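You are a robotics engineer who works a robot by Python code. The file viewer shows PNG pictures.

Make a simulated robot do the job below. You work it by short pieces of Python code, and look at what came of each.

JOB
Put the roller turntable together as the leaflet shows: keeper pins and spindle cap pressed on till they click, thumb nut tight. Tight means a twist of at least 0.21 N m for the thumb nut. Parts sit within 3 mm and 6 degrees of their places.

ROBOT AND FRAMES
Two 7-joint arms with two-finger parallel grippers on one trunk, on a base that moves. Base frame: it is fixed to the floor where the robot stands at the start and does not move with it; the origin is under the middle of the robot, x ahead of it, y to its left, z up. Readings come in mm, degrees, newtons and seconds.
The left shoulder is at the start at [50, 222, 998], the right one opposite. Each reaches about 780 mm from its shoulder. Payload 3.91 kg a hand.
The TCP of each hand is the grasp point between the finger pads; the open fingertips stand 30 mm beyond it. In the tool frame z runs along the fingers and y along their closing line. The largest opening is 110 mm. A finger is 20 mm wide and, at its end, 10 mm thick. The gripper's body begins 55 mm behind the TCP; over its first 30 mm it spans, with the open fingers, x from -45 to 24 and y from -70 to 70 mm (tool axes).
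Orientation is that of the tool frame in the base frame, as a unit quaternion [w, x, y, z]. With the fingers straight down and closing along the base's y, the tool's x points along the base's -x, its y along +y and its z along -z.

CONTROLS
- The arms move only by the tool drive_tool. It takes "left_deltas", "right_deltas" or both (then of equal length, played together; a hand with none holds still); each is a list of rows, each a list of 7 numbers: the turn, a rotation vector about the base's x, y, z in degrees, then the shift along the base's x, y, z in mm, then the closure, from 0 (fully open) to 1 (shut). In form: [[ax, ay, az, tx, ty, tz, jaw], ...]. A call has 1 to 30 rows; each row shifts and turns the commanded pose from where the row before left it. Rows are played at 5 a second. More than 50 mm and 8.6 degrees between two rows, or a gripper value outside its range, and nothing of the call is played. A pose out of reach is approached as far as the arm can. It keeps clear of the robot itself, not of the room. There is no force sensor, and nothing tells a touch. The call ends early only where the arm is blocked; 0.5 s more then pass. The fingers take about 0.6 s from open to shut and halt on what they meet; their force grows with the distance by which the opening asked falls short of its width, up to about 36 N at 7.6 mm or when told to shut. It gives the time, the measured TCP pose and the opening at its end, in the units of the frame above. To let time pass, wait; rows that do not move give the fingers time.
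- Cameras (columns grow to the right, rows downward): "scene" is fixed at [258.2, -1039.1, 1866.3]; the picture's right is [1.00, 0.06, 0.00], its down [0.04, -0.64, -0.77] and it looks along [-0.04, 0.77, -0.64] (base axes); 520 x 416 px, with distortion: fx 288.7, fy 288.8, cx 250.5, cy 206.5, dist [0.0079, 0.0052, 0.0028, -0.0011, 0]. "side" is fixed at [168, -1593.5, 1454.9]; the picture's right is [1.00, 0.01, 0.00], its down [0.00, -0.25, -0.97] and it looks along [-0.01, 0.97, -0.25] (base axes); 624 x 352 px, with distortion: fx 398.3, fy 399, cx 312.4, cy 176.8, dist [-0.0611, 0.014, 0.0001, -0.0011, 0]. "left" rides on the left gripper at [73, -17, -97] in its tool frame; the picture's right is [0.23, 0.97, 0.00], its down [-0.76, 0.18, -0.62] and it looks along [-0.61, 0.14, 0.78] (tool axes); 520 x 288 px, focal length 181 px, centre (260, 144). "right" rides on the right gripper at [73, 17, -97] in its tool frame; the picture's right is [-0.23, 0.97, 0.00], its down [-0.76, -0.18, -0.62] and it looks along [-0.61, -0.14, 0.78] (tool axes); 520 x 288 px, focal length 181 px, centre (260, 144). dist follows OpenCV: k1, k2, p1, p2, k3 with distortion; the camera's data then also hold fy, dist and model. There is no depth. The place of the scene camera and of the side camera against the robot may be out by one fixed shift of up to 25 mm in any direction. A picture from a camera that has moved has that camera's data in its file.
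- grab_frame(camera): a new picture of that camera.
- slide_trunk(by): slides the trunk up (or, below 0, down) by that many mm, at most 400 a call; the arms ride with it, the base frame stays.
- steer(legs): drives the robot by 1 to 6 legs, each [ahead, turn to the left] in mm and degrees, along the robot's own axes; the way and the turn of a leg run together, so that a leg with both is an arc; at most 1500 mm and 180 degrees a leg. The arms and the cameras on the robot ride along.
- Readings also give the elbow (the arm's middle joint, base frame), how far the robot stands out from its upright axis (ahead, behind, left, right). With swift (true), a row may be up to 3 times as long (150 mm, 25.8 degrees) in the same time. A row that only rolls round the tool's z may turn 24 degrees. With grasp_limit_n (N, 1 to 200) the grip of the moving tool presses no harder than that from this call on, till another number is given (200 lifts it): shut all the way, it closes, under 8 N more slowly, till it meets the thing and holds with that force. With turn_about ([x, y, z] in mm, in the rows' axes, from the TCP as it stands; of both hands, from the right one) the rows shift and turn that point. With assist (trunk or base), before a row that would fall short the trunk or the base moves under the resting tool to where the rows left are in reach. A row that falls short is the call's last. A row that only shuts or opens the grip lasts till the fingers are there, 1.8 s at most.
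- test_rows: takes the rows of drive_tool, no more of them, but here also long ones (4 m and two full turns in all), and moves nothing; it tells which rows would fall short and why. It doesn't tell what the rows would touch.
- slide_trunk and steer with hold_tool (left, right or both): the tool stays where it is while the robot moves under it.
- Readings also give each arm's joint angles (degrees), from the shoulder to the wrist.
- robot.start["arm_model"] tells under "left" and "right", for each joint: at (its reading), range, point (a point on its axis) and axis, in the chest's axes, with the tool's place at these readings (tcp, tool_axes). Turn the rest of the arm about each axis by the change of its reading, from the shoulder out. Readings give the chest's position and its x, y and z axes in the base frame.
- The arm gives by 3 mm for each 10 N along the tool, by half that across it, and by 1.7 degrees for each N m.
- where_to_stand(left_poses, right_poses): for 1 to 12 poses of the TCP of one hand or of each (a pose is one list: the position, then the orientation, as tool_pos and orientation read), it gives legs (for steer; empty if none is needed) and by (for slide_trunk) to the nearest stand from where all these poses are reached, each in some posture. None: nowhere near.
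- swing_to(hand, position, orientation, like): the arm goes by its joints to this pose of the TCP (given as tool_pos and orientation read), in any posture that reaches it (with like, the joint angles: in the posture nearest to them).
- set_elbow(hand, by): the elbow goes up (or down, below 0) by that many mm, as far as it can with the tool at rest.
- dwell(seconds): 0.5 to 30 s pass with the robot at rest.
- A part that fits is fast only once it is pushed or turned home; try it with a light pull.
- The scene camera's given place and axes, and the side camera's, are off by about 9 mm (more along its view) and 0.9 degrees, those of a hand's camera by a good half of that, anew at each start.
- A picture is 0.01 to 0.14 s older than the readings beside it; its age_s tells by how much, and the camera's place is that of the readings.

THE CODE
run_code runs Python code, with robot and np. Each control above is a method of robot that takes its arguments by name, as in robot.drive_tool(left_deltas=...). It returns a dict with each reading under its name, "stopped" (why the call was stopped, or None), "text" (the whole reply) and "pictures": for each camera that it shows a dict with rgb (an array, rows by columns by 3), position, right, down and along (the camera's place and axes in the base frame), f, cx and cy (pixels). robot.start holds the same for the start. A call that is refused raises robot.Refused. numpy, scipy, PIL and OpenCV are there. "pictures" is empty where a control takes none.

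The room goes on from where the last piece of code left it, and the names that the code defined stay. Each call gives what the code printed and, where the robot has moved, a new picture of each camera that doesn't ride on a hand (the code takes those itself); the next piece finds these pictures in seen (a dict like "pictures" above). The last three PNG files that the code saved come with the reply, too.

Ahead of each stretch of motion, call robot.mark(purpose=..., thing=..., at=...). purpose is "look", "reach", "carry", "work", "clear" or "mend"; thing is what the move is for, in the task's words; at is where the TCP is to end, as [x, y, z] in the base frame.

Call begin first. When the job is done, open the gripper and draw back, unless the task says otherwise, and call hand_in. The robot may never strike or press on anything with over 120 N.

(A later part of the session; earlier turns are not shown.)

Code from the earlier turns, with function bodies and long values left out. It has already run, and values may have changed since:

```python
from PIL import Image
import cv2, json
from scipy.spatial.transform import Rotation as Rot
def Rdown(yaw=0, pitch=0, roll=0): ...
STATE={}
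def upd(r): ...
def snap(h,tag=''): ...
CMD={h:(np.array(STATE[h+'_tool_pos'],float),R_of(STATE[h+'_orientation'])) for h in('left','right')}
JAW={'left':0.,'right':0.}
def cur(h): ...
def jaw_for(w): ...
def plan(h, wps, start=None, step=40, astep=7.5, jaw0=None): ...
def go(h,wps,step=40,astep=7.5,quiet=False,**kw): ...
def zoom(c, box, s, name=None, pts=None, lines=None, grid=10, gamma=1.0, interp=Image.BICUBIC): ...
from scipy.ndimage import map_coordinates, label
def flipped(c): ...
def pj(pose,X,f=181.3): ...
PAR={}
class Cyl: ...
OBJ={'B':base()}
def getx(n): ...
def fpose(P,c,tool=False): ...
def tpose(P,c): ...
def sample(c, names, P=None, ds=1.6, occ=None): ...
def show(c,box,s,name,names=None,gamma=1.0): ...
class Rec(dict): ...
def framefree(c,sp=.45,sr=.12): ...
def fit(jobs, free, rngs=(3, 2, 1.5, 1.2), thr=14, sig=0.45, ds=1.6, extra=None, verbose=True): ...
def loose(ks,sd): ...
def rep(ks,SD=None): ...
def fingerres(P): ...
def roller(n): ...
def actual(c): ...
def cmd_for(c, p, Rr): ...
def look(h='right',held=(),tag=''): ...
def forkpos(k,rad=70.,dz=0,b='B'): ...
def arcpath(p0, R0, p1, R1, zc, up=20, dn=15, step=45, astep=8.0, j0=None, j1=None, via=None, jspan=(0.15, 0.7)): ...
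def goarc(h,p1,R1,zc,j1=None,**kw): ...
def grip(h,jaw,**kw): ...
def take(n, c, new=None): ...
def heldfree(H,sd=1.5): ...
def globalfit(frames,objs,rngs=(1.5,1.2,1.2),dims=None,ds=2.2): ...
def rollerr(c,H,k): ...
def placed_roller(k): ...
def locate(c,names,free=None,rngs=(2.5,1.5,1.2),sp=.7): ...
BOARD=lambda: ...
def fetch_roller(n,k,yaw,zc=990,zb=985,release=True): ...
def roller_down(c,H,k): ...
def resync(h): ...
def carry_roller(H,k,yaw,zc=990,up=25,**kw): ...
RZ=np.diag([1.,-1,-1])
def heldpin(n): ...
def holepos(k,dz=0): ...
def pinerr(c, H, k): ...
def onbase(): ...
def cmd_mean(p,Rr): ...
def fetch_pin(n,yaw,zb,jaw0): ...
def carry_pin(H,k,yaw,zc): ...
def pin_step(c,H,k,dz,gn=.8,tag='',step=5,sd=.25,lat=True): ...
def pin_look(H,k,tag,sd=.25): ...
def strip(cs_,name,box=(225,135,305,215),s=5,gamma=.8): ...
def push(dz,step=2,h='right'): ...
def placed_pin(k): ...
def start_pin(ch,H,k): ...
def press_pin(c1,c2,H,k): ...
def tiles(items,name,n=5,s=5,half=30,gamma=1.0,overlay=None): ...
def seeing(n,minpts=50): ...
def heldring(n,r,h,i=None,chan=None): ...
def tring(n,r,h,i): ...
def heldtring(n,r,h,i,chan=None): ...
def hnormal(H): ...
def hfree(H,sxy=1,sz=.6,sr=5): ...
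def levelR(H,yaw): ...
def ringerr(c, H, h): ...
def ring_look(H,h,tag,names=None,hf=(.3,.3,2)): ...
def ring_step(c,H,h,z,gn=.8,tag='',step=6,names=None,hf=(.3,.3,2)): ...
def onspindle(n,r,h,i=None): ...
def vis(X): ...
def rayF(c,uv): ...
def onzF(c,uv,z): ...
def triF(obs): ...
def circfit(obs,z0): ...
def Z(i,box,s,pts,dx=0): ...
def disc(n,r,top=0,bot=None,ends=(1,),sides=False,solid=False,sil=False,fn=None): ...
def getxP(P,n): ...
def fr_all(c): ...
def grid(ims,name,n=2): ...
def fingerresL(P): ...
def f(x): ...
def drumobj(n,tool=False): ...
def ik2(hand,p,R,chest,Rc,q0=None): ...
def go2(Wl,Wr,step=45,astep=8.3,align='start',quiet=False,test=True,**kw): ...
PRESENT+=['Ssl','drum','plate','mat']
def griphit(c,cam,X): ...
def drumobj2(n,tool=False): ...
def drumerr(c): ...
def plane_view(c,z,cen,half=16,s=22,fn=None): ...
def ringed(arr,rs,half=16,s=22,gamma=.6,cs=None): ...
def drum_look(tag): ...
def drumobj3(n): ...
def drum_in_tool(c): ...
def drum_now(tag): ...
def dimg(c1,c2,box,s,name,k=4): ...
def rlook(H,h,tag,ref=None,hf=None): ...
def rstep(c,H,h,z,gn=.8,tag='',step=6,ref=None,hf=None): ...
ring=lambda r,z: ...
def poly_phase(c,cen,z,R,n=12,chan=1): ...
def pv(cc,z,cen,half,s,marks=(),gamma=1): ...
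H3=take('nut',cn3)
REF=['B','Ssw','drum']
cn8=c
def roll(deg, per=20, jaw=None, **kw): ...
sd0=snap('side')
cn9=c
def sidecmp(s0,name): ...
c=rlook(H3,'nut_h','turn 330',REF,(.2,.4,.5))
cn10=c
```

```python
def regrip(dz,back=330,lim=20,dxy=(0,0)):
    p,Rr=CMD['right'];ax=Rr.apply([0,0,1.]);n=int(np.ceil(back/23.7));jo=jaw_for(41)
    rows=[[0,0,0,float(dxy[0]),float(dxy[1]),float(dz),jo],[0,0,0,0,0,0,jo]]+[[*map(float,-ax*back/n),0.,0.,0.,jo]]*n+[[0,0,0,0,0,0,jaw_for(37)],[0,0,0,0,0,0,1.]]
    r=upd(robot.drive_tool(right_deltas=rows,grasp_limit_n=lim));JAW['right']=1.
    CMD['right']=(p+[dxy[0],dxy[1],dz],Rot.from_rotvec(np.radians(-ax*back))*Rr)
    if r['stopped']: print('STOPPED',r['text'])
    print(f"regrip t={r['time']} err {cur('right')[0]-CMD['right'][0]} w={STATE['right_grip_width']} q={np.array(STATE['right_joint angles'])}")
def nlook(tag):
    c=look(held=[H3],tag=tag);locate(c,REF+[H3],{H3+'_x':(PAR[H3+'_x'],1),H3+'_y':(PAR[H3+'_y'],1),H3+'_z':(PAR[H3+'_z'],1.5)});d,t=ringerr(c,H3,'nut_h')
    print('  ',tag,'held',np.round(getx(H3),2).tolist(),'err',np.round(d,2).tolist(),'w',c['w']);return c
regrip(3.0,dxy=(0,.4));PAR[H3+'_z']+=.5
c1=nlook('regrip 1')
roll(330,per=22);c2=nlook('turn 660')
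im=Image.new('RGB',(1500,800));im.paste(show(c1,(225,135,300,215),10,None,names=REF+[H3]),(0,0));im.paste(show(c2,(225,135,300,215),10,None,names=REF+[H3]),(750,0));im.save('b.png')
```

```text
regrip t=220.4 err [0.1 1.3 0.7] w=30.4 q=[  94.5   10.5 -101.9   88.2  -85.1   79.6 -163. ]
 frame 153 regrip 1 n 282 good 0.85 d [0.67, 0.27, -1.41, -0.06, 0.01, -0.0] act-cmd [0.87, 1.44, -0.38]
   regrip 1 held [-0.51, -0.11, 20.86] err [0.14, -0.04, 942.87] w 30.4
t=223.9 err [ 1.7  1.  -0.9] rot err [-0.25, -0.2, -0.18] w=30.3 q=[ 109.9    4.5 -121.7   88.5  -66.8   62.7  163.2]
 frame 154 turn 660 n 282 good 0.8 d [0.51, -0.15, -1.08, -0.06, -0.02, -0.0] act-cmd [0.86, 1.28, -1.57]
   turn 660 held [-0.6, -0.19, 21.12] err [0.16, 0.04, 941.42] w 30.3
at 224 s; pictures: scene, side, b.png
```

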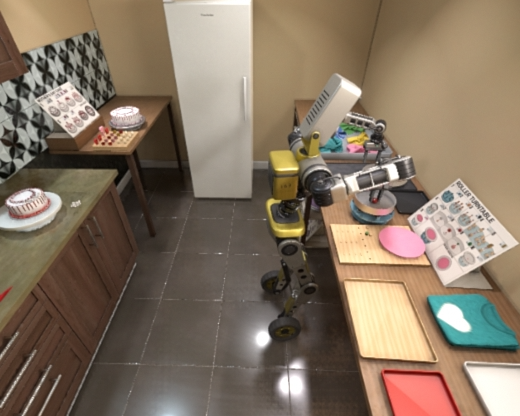

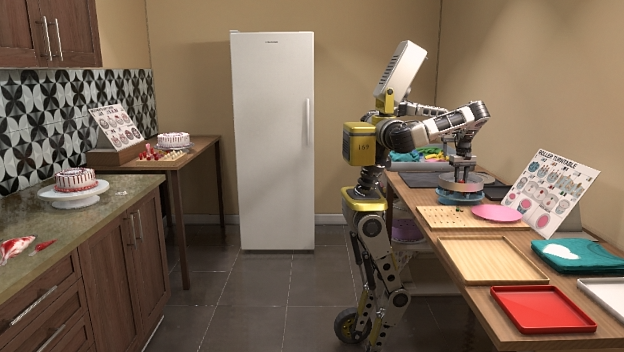

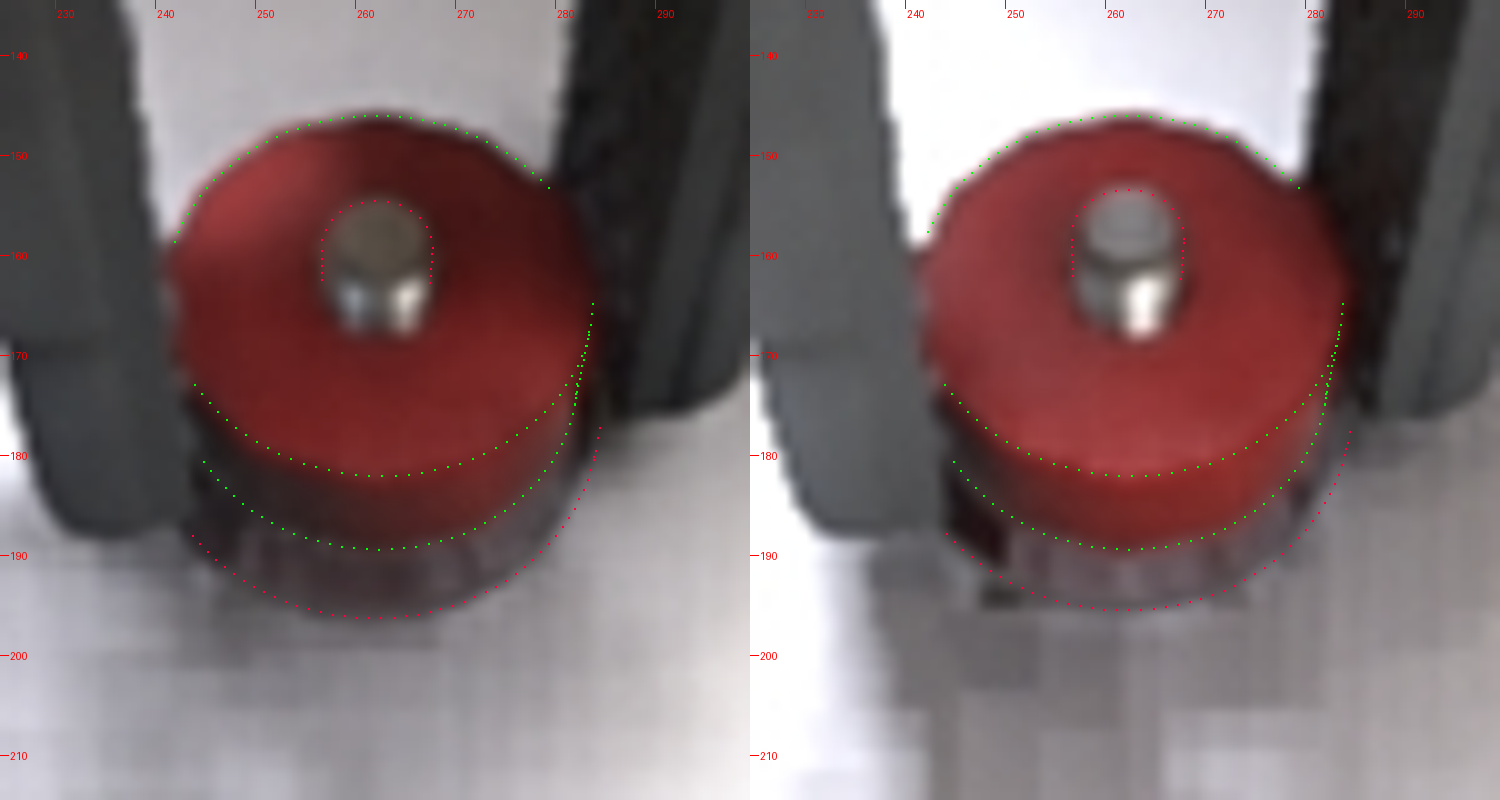

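```python
regrip(-.6);PAR[H3+'_z']+=.5
c1=nlook('regrip 2')
roll(330,per=22);c2=nlook('turn 990')
def two(c1,c2,name='b.png',box=(225,135,300,205)):
    a=show(c1,box,10,None,names=REF+[H3]);b=show(c2,box,10,None,names=REF+[H3]);im=Image.new('RGB',(a.width*2,a.height));im.paste(a,(0,0));im.paste(b,(a.width,0));im.save(name)
two(c1,c2);sidecmp(sd0,'a.png')
```

```text
regrip t=228.7 err [ 1.3  0.8 -0. ] w=30.4 q=[  95.    10.9 -102.4   88.7  -84.7   78.7 -162.8]
 frame 155 regrip 2 n 281 good 0.85 d [0.06, -0.15, -0.8, -0.06, 0.06, -0.0] act-cmd [0.74, 1.07, -0.66]
   regrip 2 held [-0.74, -0.13, 21.28] err [0.13, 0.08, 941.58] w 30.4
t=232.4 err [ 0.4  0.1 -1.3] rot err [-0.34, 0.04, -0.35] w=30.3 q=[ 109.     4.8 -121.    88.3  -67.7   63.3  163.5]
 frame 156 turn 990 n 280 good 0.75 d [0.25, 0.05, -0.19, -0.03, -0.02, -0.0] act-cmd [0.94, 1.22, -1.83]
   turn 990 held [-0.57, -0.21, 21.18] err [0.17, -0.08, 940.51] w 30.3
at 232 s; pictures: scene, side, b.png, a.png
```

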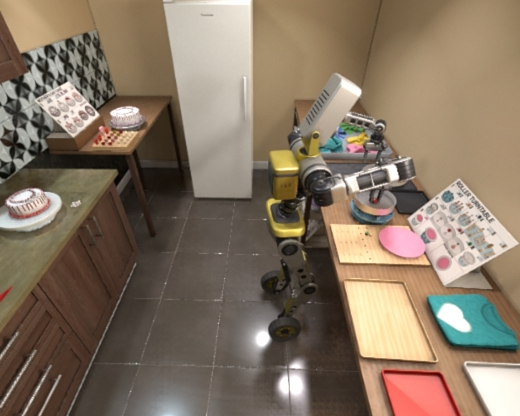

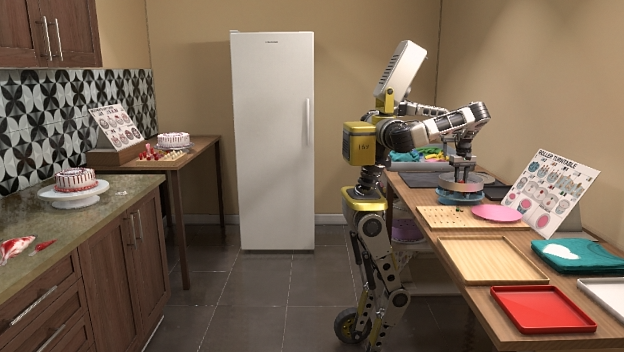

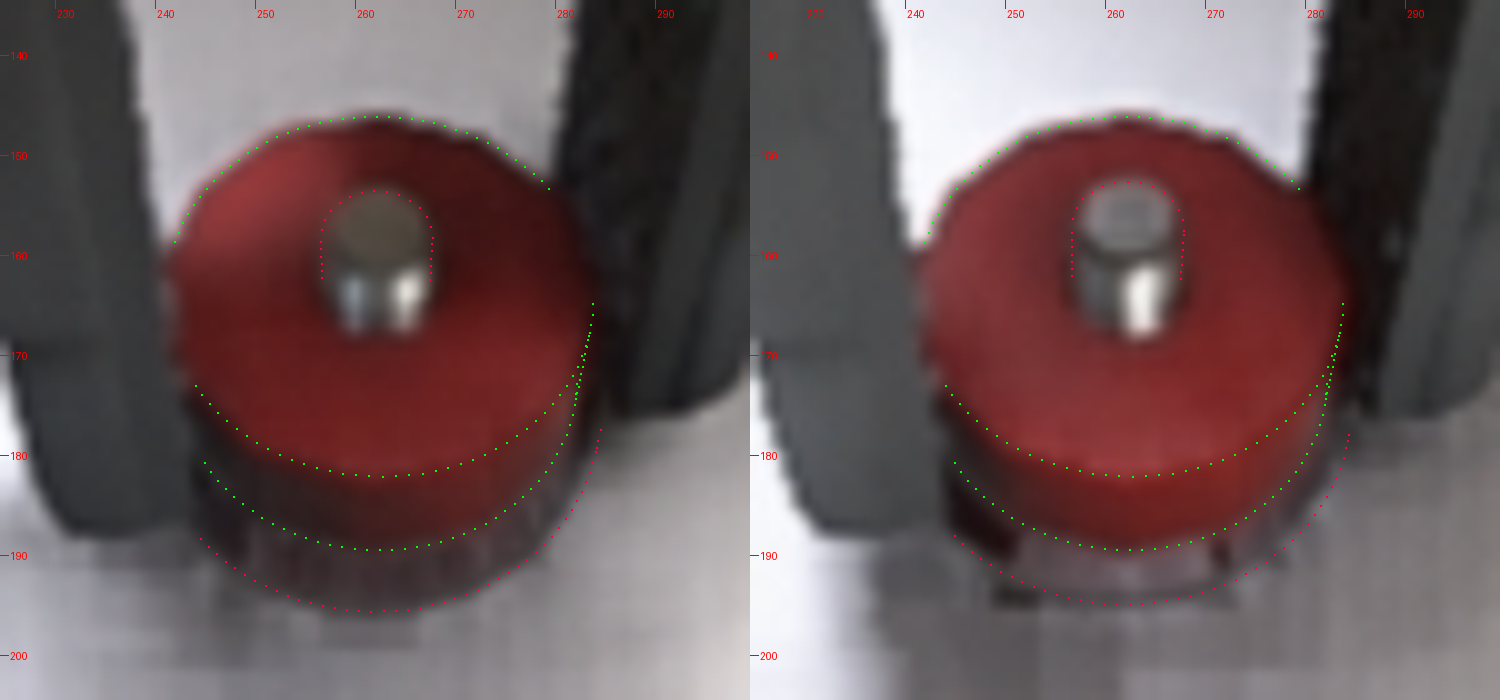

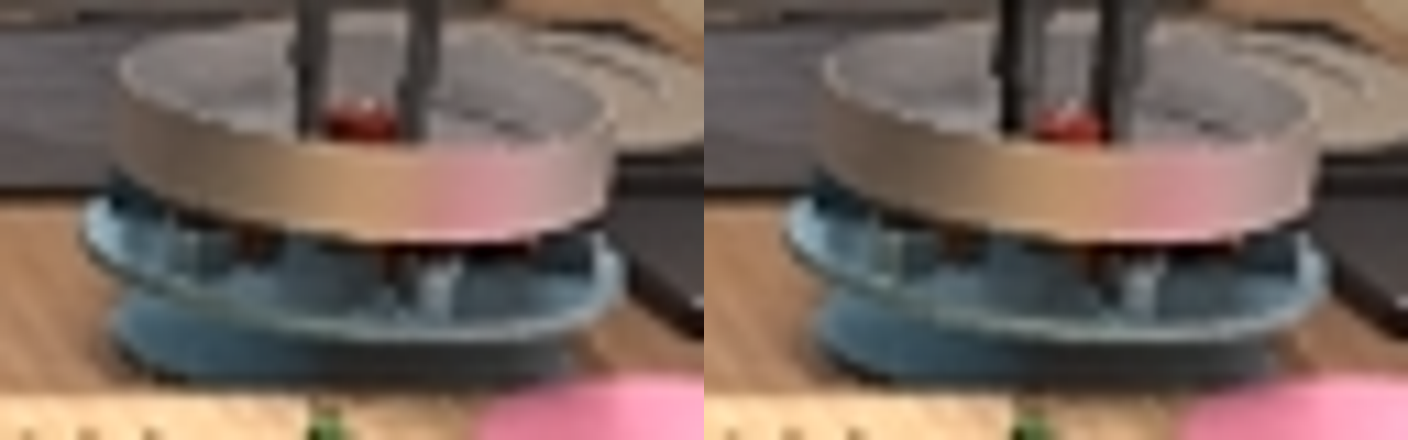

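```python
def nut_phase(c):
    # rotation of the nut's 12 corners in the tool frame, from its far top edge
    im=flipped(c).astype(float);a=np.radians(np.arange(180-58,180+59,2.));r=np.linspace(13.3,17.5,43);cen=getx(H3)
    X=np.stack([cen[0]+np.outer(np.cos(a),r),cen[1]+np.outer(np.sin(a),r),np.full((len(a),len(r)),cen[2])],-1).reshape(-1,3);uv=pj(fpose(PAR,c,True),X)
    V=map_coordinates(im[...,1],[uv[:,1],uv[:,0]],order=3).reshape(len(a),len(r));G=np.clip(np.diff(V,axis=1),0,None)**2;rr=(G*((r[1:]+r[:-1])/2)).sum(1)/G.sum(1)
    m=G.max(1)>6;A=np.c_[np.ones_like(a),np.cos(a),np.sin(a),np.cos(12*a),np.sin(12*a)];x=np.linalg.lstsq(A[m],rr[m],rcond=None)[0]
    return round(float(np.degrees(np.arctan2(x[4],x[3]))/12),1),round(float(np.hypot(x[3],x[4])),2),int(m.sum())
def base_shift(s0):
    s1=snap('side');a=s0['rgb'][191:199,440:480].astype(float);b=s1['rgb'][191:199,440:480].astype(float)
    a=(a-a.mean((0,1)))/a.std();b=(b-b.mean((0,1)))/b.std();return round(float(np.sqrt(((a-b)**2).mean())),2)
print([nut_phase(cc) for cc in (cn8,cn9,cn10,c1,c2)],base_shift(sd0))
regrip(-.9);PAR[H3+'_z']+=.3
c1=nlook('regrip 3');print(nut_phase(c1))
push(.9)
roll(165,per=21);c2=nlook('turn 1155');print(nut_phase(c2),base_shift(sd0))
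two(c1,c2)
```

```text
[(-14.1, 0.19, 59), (-13.6, 0.14, 59), (14.7, 0.21, 59), (-14.8, 0.24, 59), (14.8, 0.23, 59)] 0.14
regrip t=237.1 err [ 1.2  2.3 -0.6] w=30.4 q=[  95.1   10.7 -102.5   88.4  -84.4   78.7 -163.1]
 frame 159 regrip 3 n 283 good 0.84 d [0.66, 0.16, 0.04, -0.04, 0.05, -0.0] act-cmd [0.95, 1.68, -0.27]
   regrip 3 held [-0.02, -0.18, 21.83] err [0.07, -0.03, 940.52] w 30.4
(-14.3, 0.21, 59)
t=239.8 err [0.5 1.6 0.3] rot err [0.14, -0.1, 0.14] w=30.3 q=[  99.7    9.5 -108.3   88.6  -79.7   73.6    1.6]
 frame 160 turn 1155 n 280 good 0.86 d [0.56, 0.14, -0.21, 0.14, -0.14, 0.0] act-cmd [0.9, 1.76, 0.11]
   turn 1155 held [0.02, -0.07, 21.76] err [0.27, 0.36, 940.07] w 30.3
(-14.5, 0.22, 59) 0.1
at 240 s; pictures: scene, side, b.png
```

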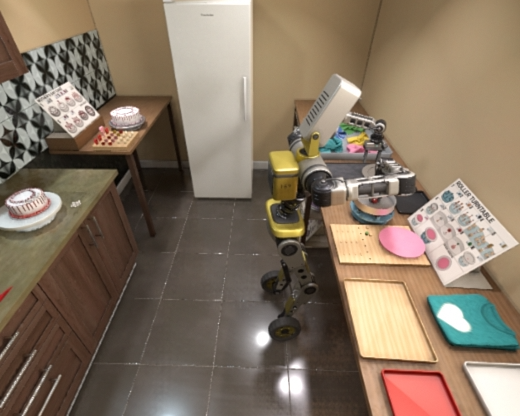

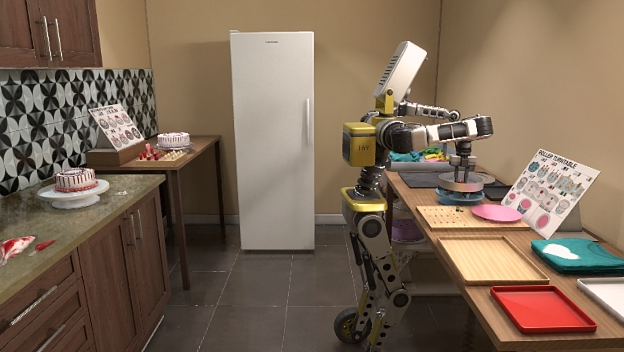

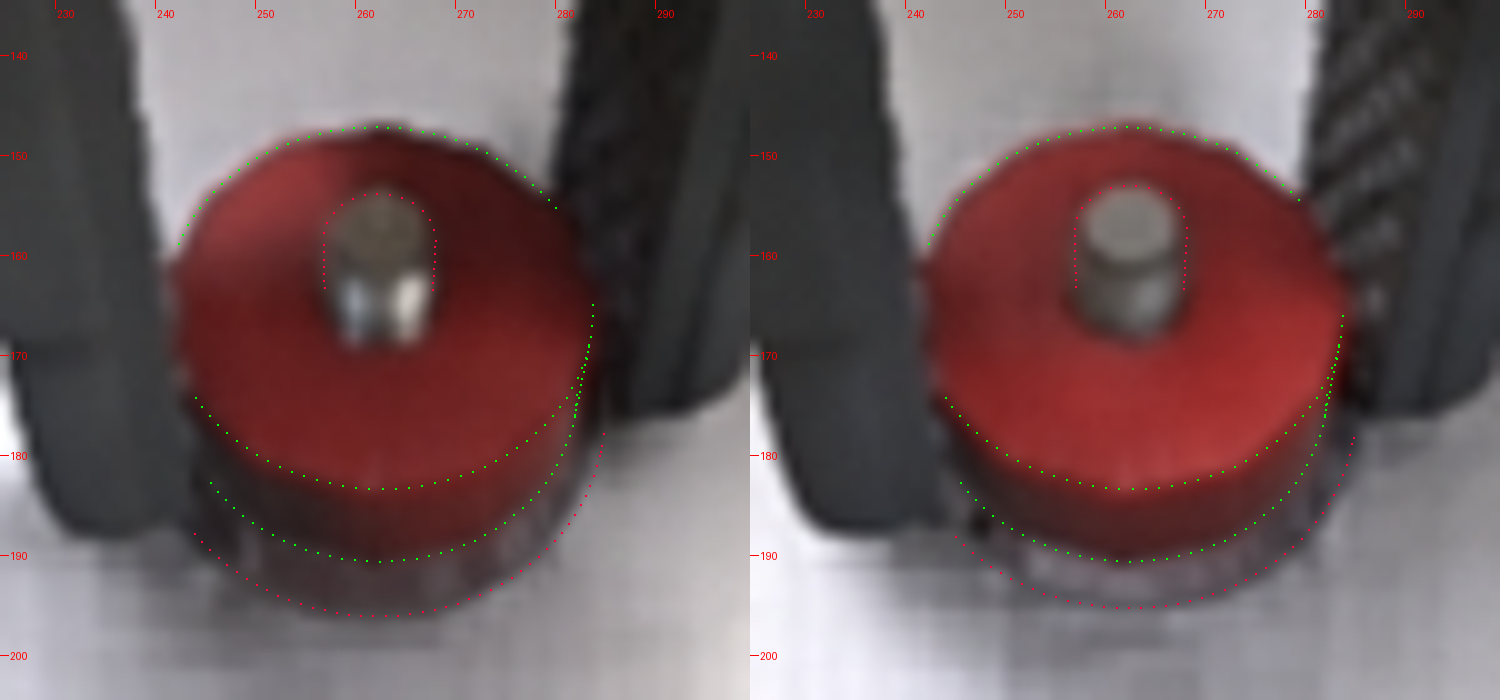

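```python
roll(165,per=21);c3=nlook('turn 1320');print(nut_phase(c3),base_shift(sd0))
two(c2,c3)
```

```text
t=241.8 err [ 1.4  0.4 -0. ] rot err [-0.1, -0.03, -0.02] w=30.3 q=[ 108.7    5.3 -120.    88.4  -68.4   64.2  163.4]
 frame 162 turn 1320 n 278 good 0.75 d [0.23, 0.87, -0.05, -0.01, -0.04, -0.0] act-cmd [0.85, 1.68, -0.52]
   turn 1320 held [-0.02, -0.15, 21.92] err [0.09, -0.1, 939.27] w 30.3
(-14.1, 0.18, 59) 0.12
at 242 s; pictures: scene, side, b.png
```

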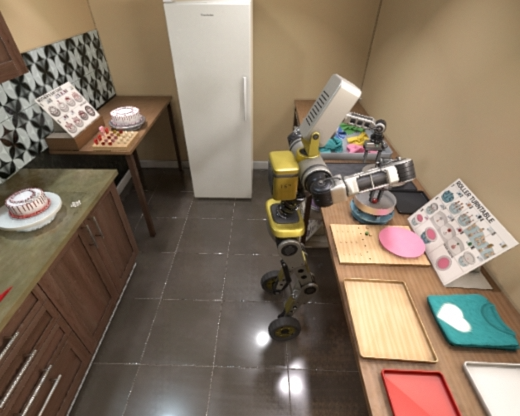

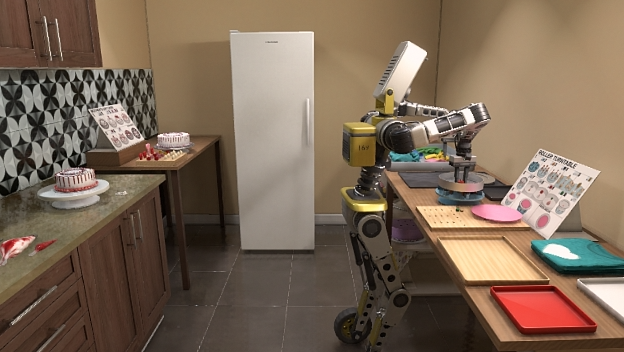

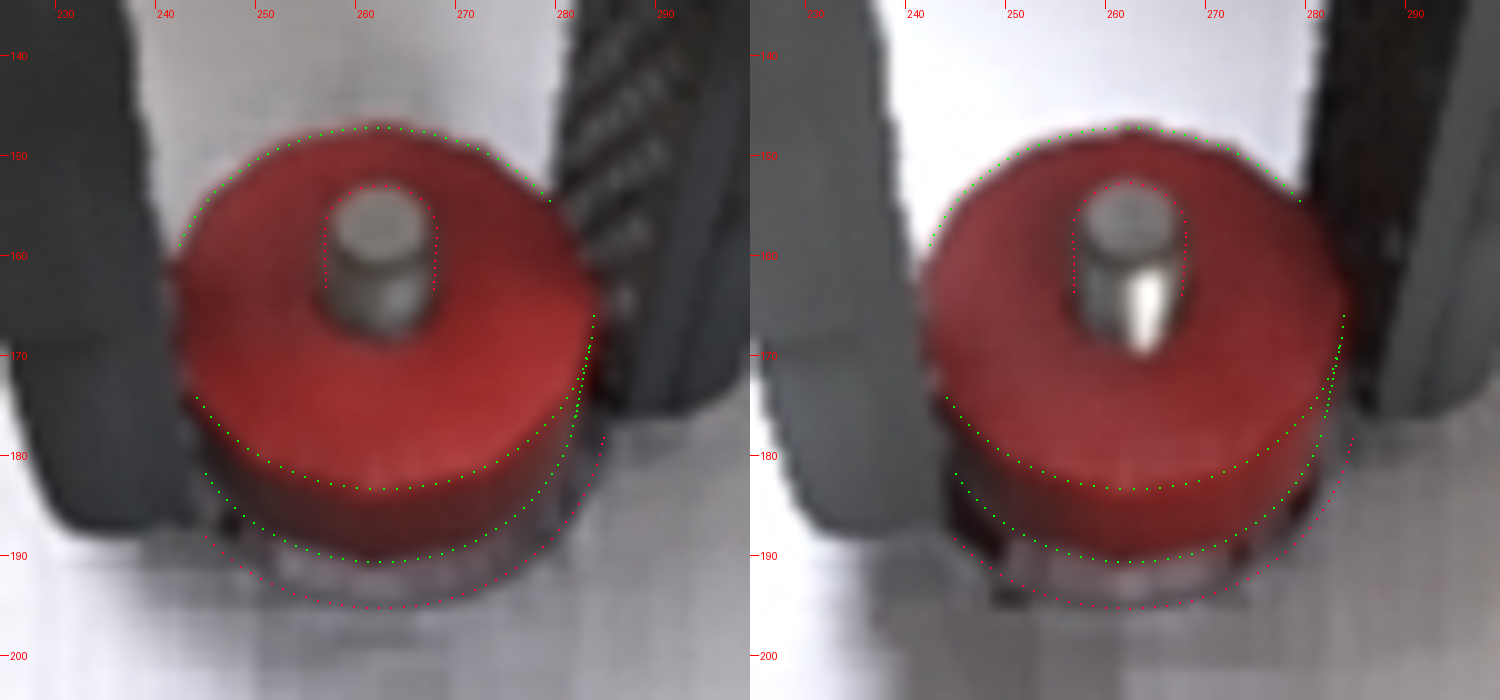

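```python
regrip(-.4)
c1=nlook('regrip 4');ph0=nut_phase(c1);print(ph0)
push(1.0)
tot=0
for k in range(4):
    roll(80,per=20);tot+=80;c2=nlook('turn 1320+%d'%tot);ph=nut_phase(c2);bs=base_shift(sd0);print(ph,bs)
    dph=(ph[0]-ph0[0]+15)%30-15
    if abs(dph)>2.5 or bs>.25 or abs(c2['w']-c1['w'])>.3: break
two(c1,c2);sidecmp(sd0,'a.png')
```

```text
regrip t=246.8 err [ 1.2  0.3 -0. ] w=30.4 q=[  94.9   10.6 -102.8   88.5  -84.8   78.4 -163.1]
 frame 164 regrip 4 n 281 good 0.84 d [0.43, 1.1, -0.35, 0.04, 0.1, -0.0] act-cmd [0.85, 1.57, -0.58]
   regrip 4 held [-0.04, -0.25, 21.27] err [0.15, -0.17, 939.47] w 30.4
(-14.8, 0.19, 59)
t=248.6 err [0.2 0.6 0.6] rot err [0.08, 0.1, 0.18] w=30.3 q=[  95.9   10.2 -104.9   88.3  -83.5   76.5  -83.2]
 frame 165 turn 1320+80 n 280 good 0.81 d [0.99, 1.19, -0.36, 0.12, 0.0, 0.0] act-cmd [0.93, 1.81, 0.23]
   turn 1320+80 held [0.02, -0.26, 21.12] err [-0.09, 0.11, 939.43] w 30.3
(14.2, 0.2, 59) 0.13
t=250.0 err [0.6 0.1 0.3] rot err [0.06, -0.18, 0.17] w=30.4 q=[  98.7    9.6 -108.    88.6  -80.8   73.8   -3.4]
 frame 167 turn 1320+160 n 258 good 0.81 d [0.55, 0.33, -0.47, 0.11, -0.08, 0.0] act-cmd [0.94, 1.42, -0.72]
   turn 1320+160 held [0.03, -0.06, 20.8] err [0.28, 0.01, 938.79] w 30.4
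(-14.0, 0.18, 59) 0.13
t=251.6 err [ 0.7  0.5 -0.2] rot err [0.06, 0.1, 0.49] w=30.9 q=[ 101.7    8.4 -111.9   88.5  -77.1   70.6   75.5]
 frame 169 turn 1320+240 n 272 good 0.79 d [0.26, 0.34, -0.56, -0.09, -0.06, 0.0] act-cmd [0.08, 1.6, -0.67]
   turn 1320+240 held [1.19, -0.08, 20.47] err [0.5, 0.14, 939.17] w 30.9
(3.6, 0.26, 59) 0.17
at 252 s; pictures: scene, side, b.png, a.png
```

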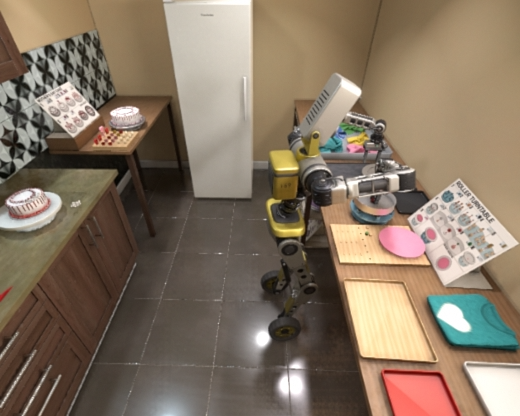

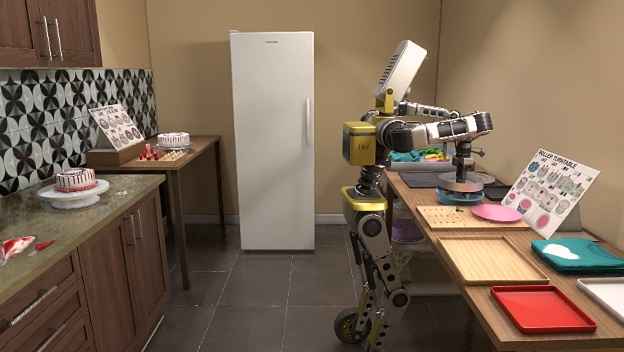

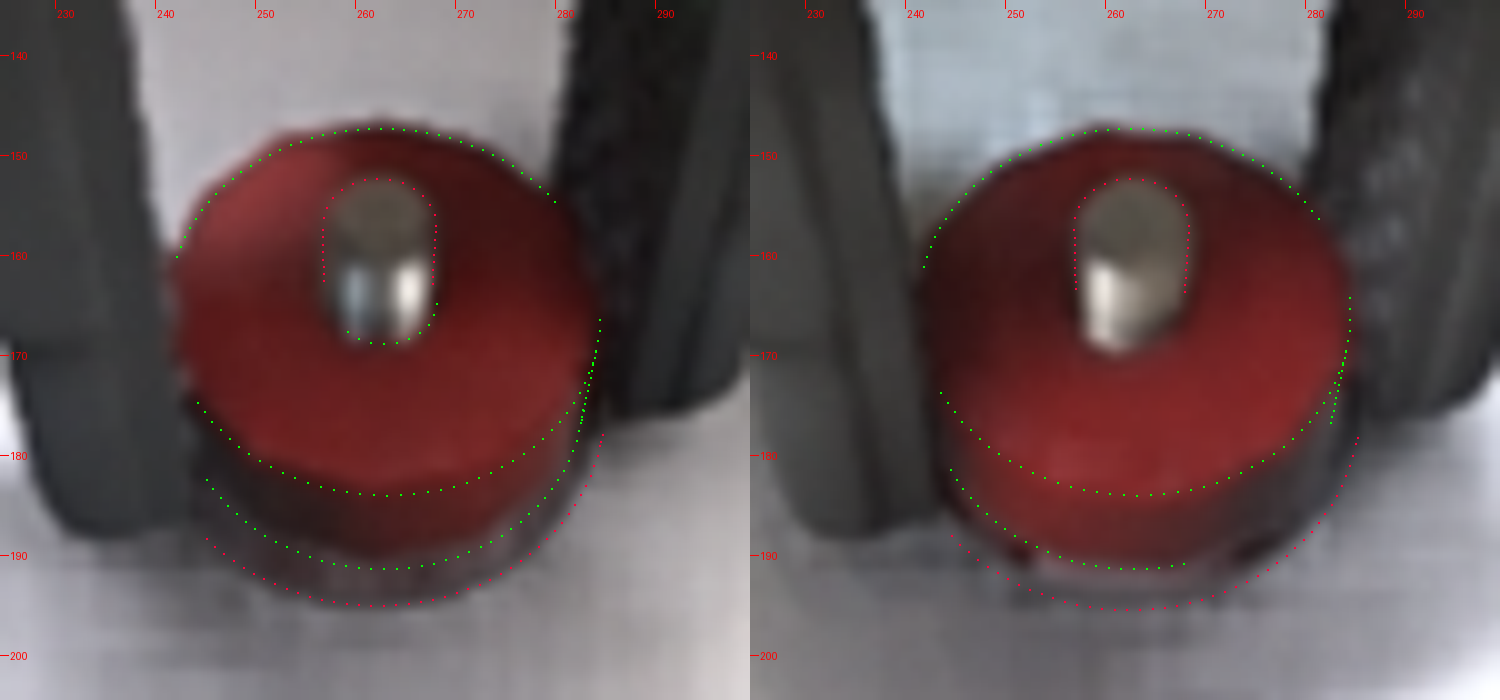

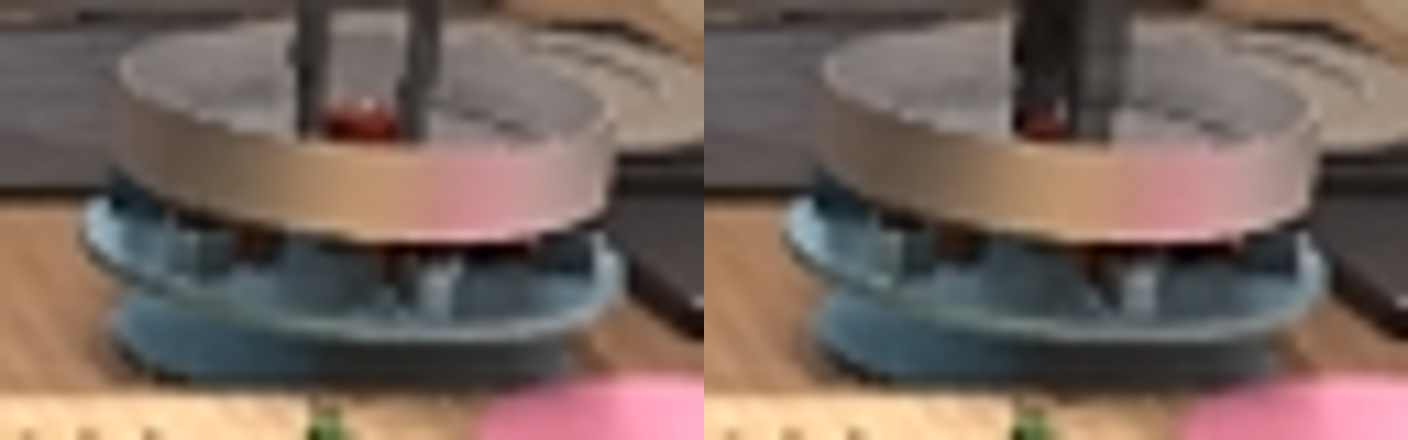

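```python
cA=c2
roll(22,per=8,grasp_limit_n=29);cB=nlook('snug');print(nut_phase(cB),base_shift(sd0))
two(cA,cB);sidecmp(sd0,'a.png')
```

```text
t=252.6 err [1.  0.7 0.2] rot err [0.19, 0.08, 1.01] w=30.3 q=[ 102.6    8.1 -113.    88.5  -76.    69.6   96.8]
 frame 172 snug n 284 good 0.73 d [0.13, 0.52, -0.55, -0.07, -0.04, -0.0] act-cmd [0.44, 1.67, -0.19]
   snug held [1.38, 0.1, 20.31] err [0.95, -0.4, 939.81] w 30.3
(12.4, 0.2, 59) 0.18
at 253 s; pictures: scene, side, b.png, a.png
```

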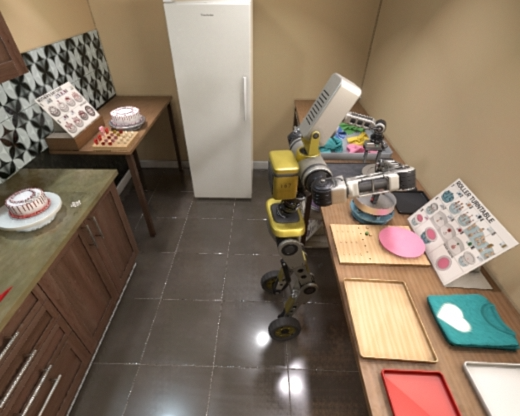

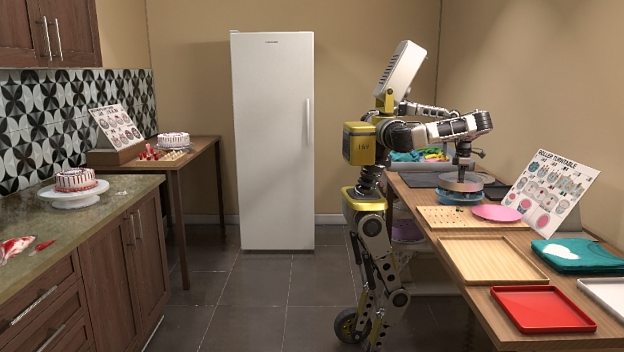

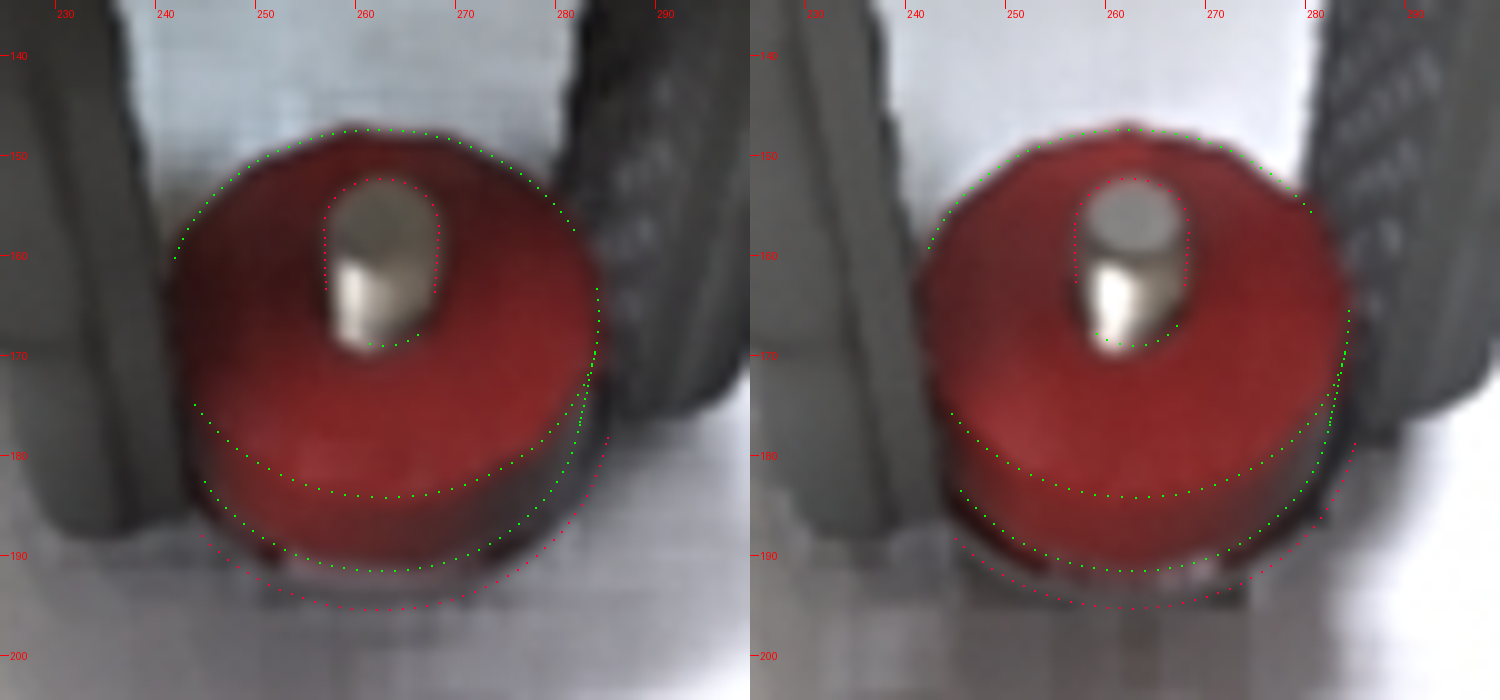

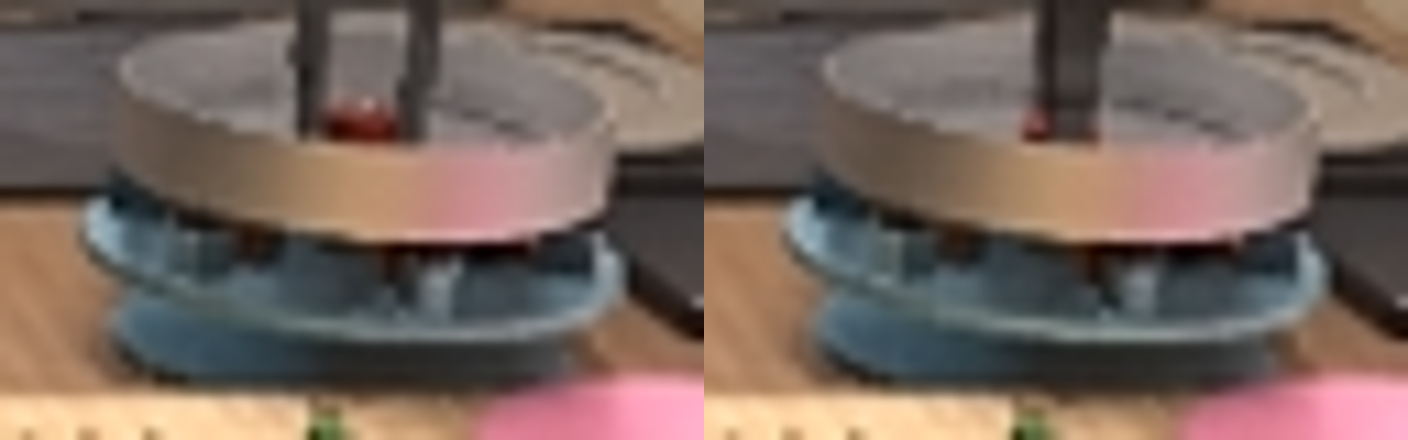

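```python
pc,Rc=CMD['right']
robot.mark(purpose='clear',thing='thumb nut',at=(pc+[0,0,42]).round(1).tolist())
go('right',[(pc,Rc,jaw_for(42)),(None,None,None),(pc+[0,0,42],Rc,None,25)])
cT=look(tag='nut tight')
PAR['Snut_top']=950.2;OBJ['Snut']=onspindle('Snut','nut_r','nut_h','nut_i');PRESENT.append('Snut');cT['objs']=list(PRESENT)
gc=np.r_[getx('cap')[:2],900.9];YC=-22
robot.mark(purpose='reach',thing='spindle cap',at=gc.round(1).tolist())
p0,R0=CMD['right'];p,R_=cmd_mean(gc+[0,-.6,14],Rdown(YC))
# unwind counter-clockwise, the way the wrist can turn
yaw0=np.degrees(np.arctan2(*(R0.apply([-1,0,0])[[1,0]])));yaw0=yaw0-360 if yaw0>0 else yaw0;print('yaw now',yaw0)
W=arcpath(p0,R0,p,R_,1025,up=0,dn=20,j0=JAW['right'],j1=jaw_for(22))
rv=np.degrees((R_*R0.inv()).as_rotvec());print(rv,len(W))
assert rv[2]>0
rows,_,_=plan('right',W,astep=8.5);print(robot.test_rows(right_deltas=rows[:30])['text'][:300])
go('right',W,astep=8.5)
cc1=look(tag='cap pre');locate(cc1,['cap','mat','B']);print(actual(cc1)[0]-gc)
SD=fit([(cT,['B','Ssw','Snut','drum'])],{**framefree(cT,.8,.15),'Snut_top':(950.2,1.5),'Ssw_top':(938.6,1),'B_x':(PAR['B_x'],.3),'B_y':(PAR['B_y'],.3)},rngs=(2,1.5,1.2),thr=10,ds=1.0);print(getx('B').round(2).tolist(),PAR['Snut_top'],PAR['Ssw_top'],SD['Snut_top'])
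show(cT,(225,150,300,225),10,'a.png',names=['B','Ssw','Snut'])
show(cc1,(170,120,350,230),7,'b.png',names=['cap','mat'])
```

```text
t=254.6 right pos [ 832.2  170.4 1013.2] err [ 0.6  1.4 -0.4] rot err [0.09, 0.21, -0.02] w=42.1 q=[ 107.5    8.8 -111.1   89.1  -71.5   72.8   96.7]
yaw now -194.1127540895071
[  0.1   0.2 172. ] 23
every row is in reach
t=259.8 right pos [767.4  -2.  914. ] err [ 1.8  0.6 -0.3] rot err [0.22, 0.19, 0.1] w=21.7 q=[  96.2   42.2 -117.   123.3  -98.7   68.4  -68. ]
 frame 176 cap pre n 166 good 0.89 d [-0.48, 0.27, 0.41, 0.05, 0.02, -0.06] act-cmd [0.54, 1.59, 0.08]
[ 0.8  0.4 13.5]
n 406 med 0.2
[832.4, 170.82, 918.95] 949.3483273942479 939.7280962773484 0.4318250482239438
at 260 s; pictures: scene, side, a.png, b.png
```

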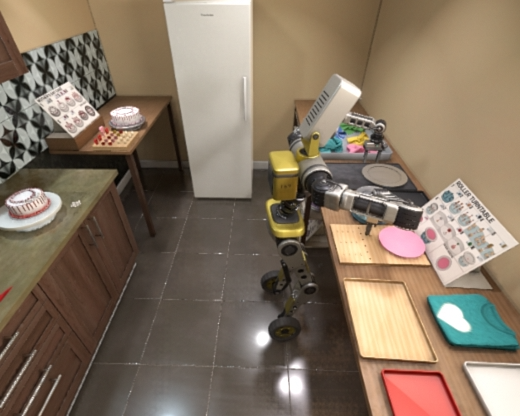

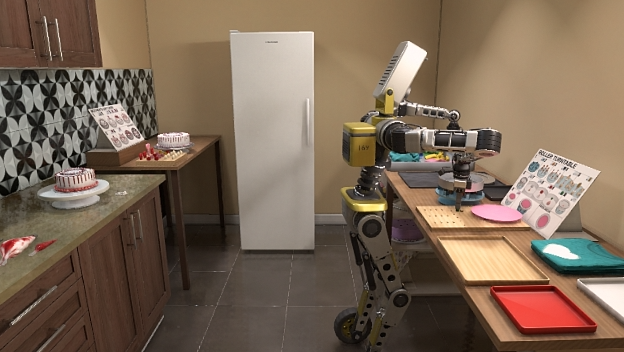

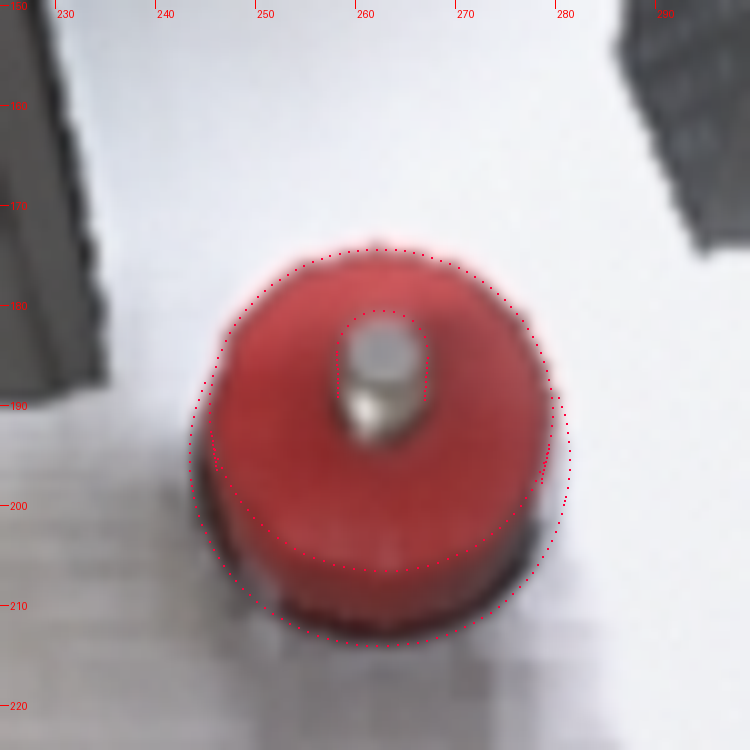

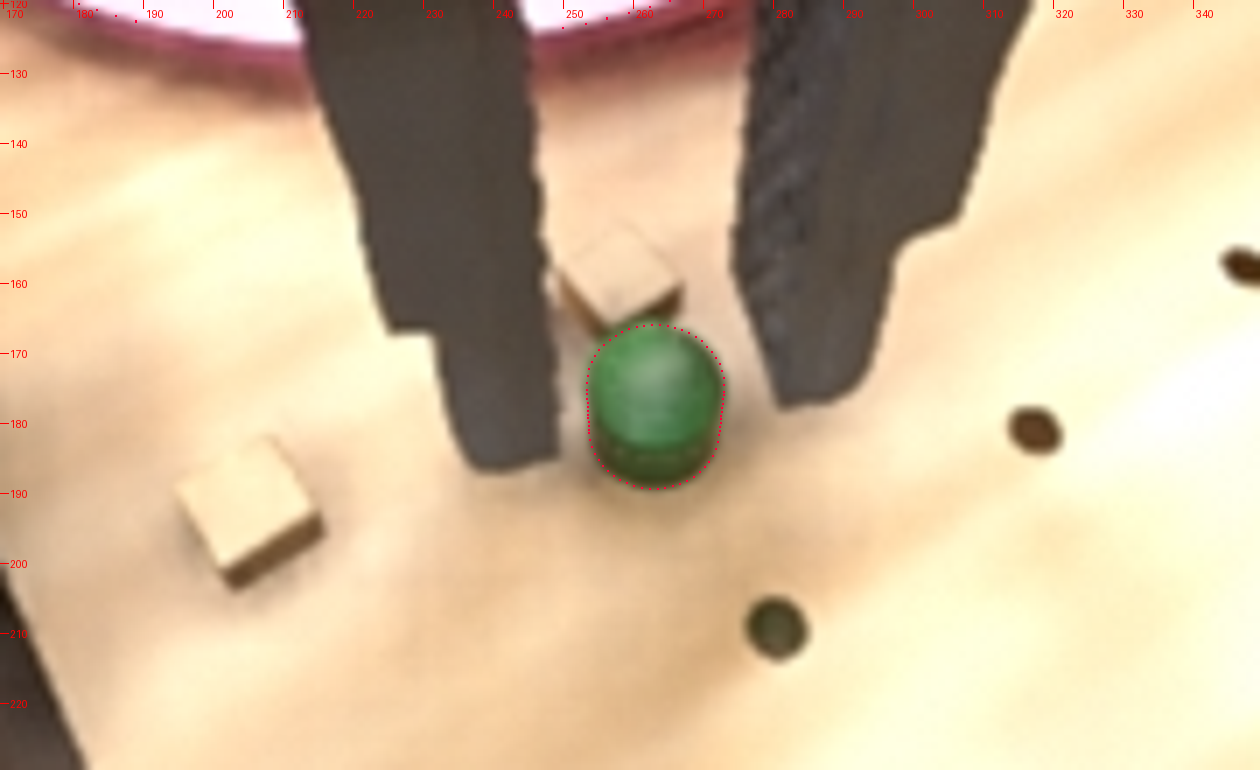

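```python
PAR['B_x']=832.42;PAR['B_y']=170.7;PAR['Ssw_top']=938.8;PAR['Snut_top']=949.8
e=actual(cc1)[0]-gc;pc,Rc=cc1['cmd']
go('right',[(pc-e*[.7,.7,1],Rc,jaw_for(20),6)],quiet=True)
cc2=look(tag='cap low');locate(cc2,['cap','mat','B']);print(actual(cc2)[0]-gc,actual(cc2)[1].as_euler('xyz',degrees=True))
show(cc2,(210,120,320,215),9,'b.png',names=['cap','mat'])
print(OBJ['cap'],[vars(o).keys() for o in OBJ['cap']][:1],PAR['cap_r'],PAR['cap_h'])
```

```text
frame 177 cap low n 133 good 0.83 d [0.44, 1.04, 0.48, 0.08, 0.04, -0.04] act-cmd [0.0, 1.75, 0.06]
[-0.3  0.3 -0. ] [179.9  -0.3 158. ]
[<Cyl object at 0x7f12629ffbd0>] [dict_keys(['fn', 'ends', 'sides', 'solid', 'sil'])] 7.758734588943402 10.53310286786303
at 261 s; pictures: scene, side, b.png
```

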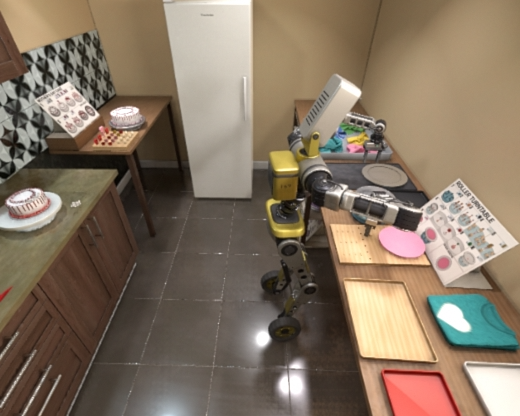

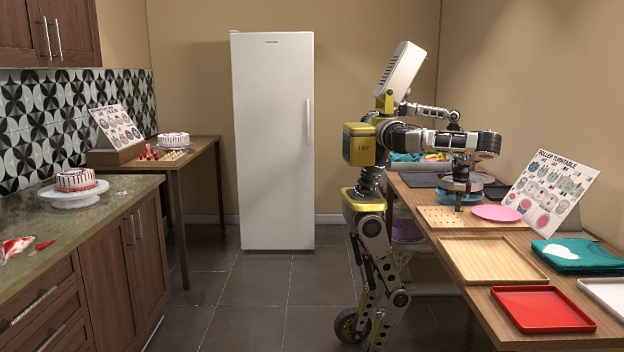

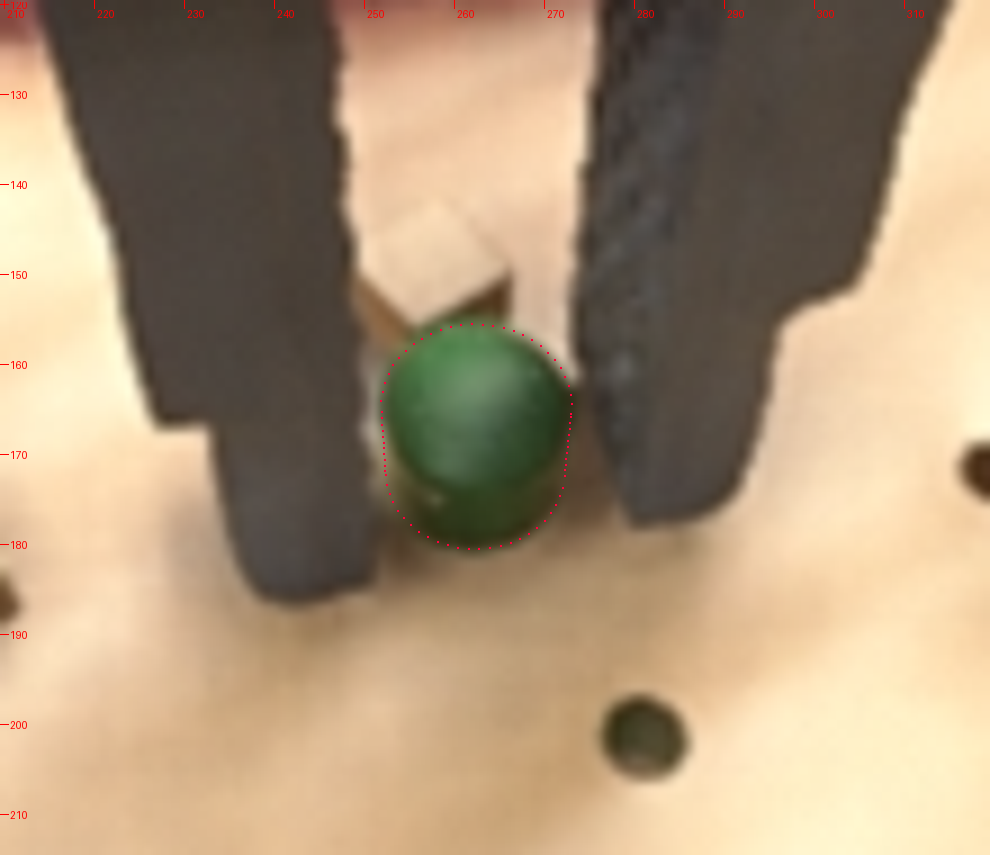

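```python
grip('right',1.0,grasp_limit_n=200)
cc3=look(tag='cap gripped');locate(cc3,['cap','mat','B'],{'cap_x':(PAR['cap_x'],.7),'cap_y':(PAR['cap_y'],.7)})
H4=take('cap',cc3);PAR[H4+'_rx']=0.;PAR[H4+'_ry']=0.
def heldcap(n):
    fr=lambda P:(np.array([P[n+'_x'],P[n+'_y'],P[n+'_z']]),cv2.Rodrigues(np.radians([P[n+'_rx'],P[n+'_ry'],0.]))[0]@RZ)
    return [Cyl(lambda P:(*fr(P),P['cap_r'],-P['cap_h'],0),sil=True)]
OBJ[H4]=heldcap(H4);print(getx(H4))
robot.mark(purpose='carry',thing='spindle cap',at=[832.4,170.7,985])
hov=np.r_[getx('B')[:2],959.1+15+PAR['cap_h']+PAR[H4+'_z']]
p,R_=cmd_mean(hov+[-.8,-.9,0],Rdown(YC))
goarc('right',p,R_,1022,j1=1.,up=45,dn=6)
REF=['B','Ssw','Snut','drum','mat']
cc4=rlook(H4,'cap_h','cap hover',REF,(.4,.3,1))
show(cc3,(235,145,290,195),12,'a.png',names=[H4])
show(cc4,(225,145,300,220),12,'b.png',names=REF+[H4])
```

```text
t=261.4 right pos [766.   -2.2 900.7] err [ 1.   0.7 -0.1] rot err [0.22, 0.19, 0.1] w=14.8 q=[  94.4   41.8 -117.8  122.6 -100.9   67.3  -67.4]
 frame 178 cap gripped n 105 good 0.81 d [0.32, 1.02, 0.44, 0.09, 0.03, -0.05] act-cmd [-0.05, 1.8, 0.13]
[-0.5  0.  23. ]
t=263.4 right pos [ 830.8  169.  1007.6] err [-1.1 -0.2  0.6] rot err [0.22, 0.19, 0.1] w=14.9 q=[ 101.5   10.7 -104.2   89.3  -78.1   78.3  -73.6]
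 frame 179 cap hover n 411 good 0.87 d [0.23, 0.54, -0.59, -0.12, -0.01, -0.19] act-cmd [-0.83, 0.65, 0.2]
   cap hover held [-0.47, 0.1, 23.05] err [-1.0, -0.91, 973.66] tilt [ 0.3 -0.1] w 14.9
at 263 s; pictures: scene, side, a.png, b.png
```

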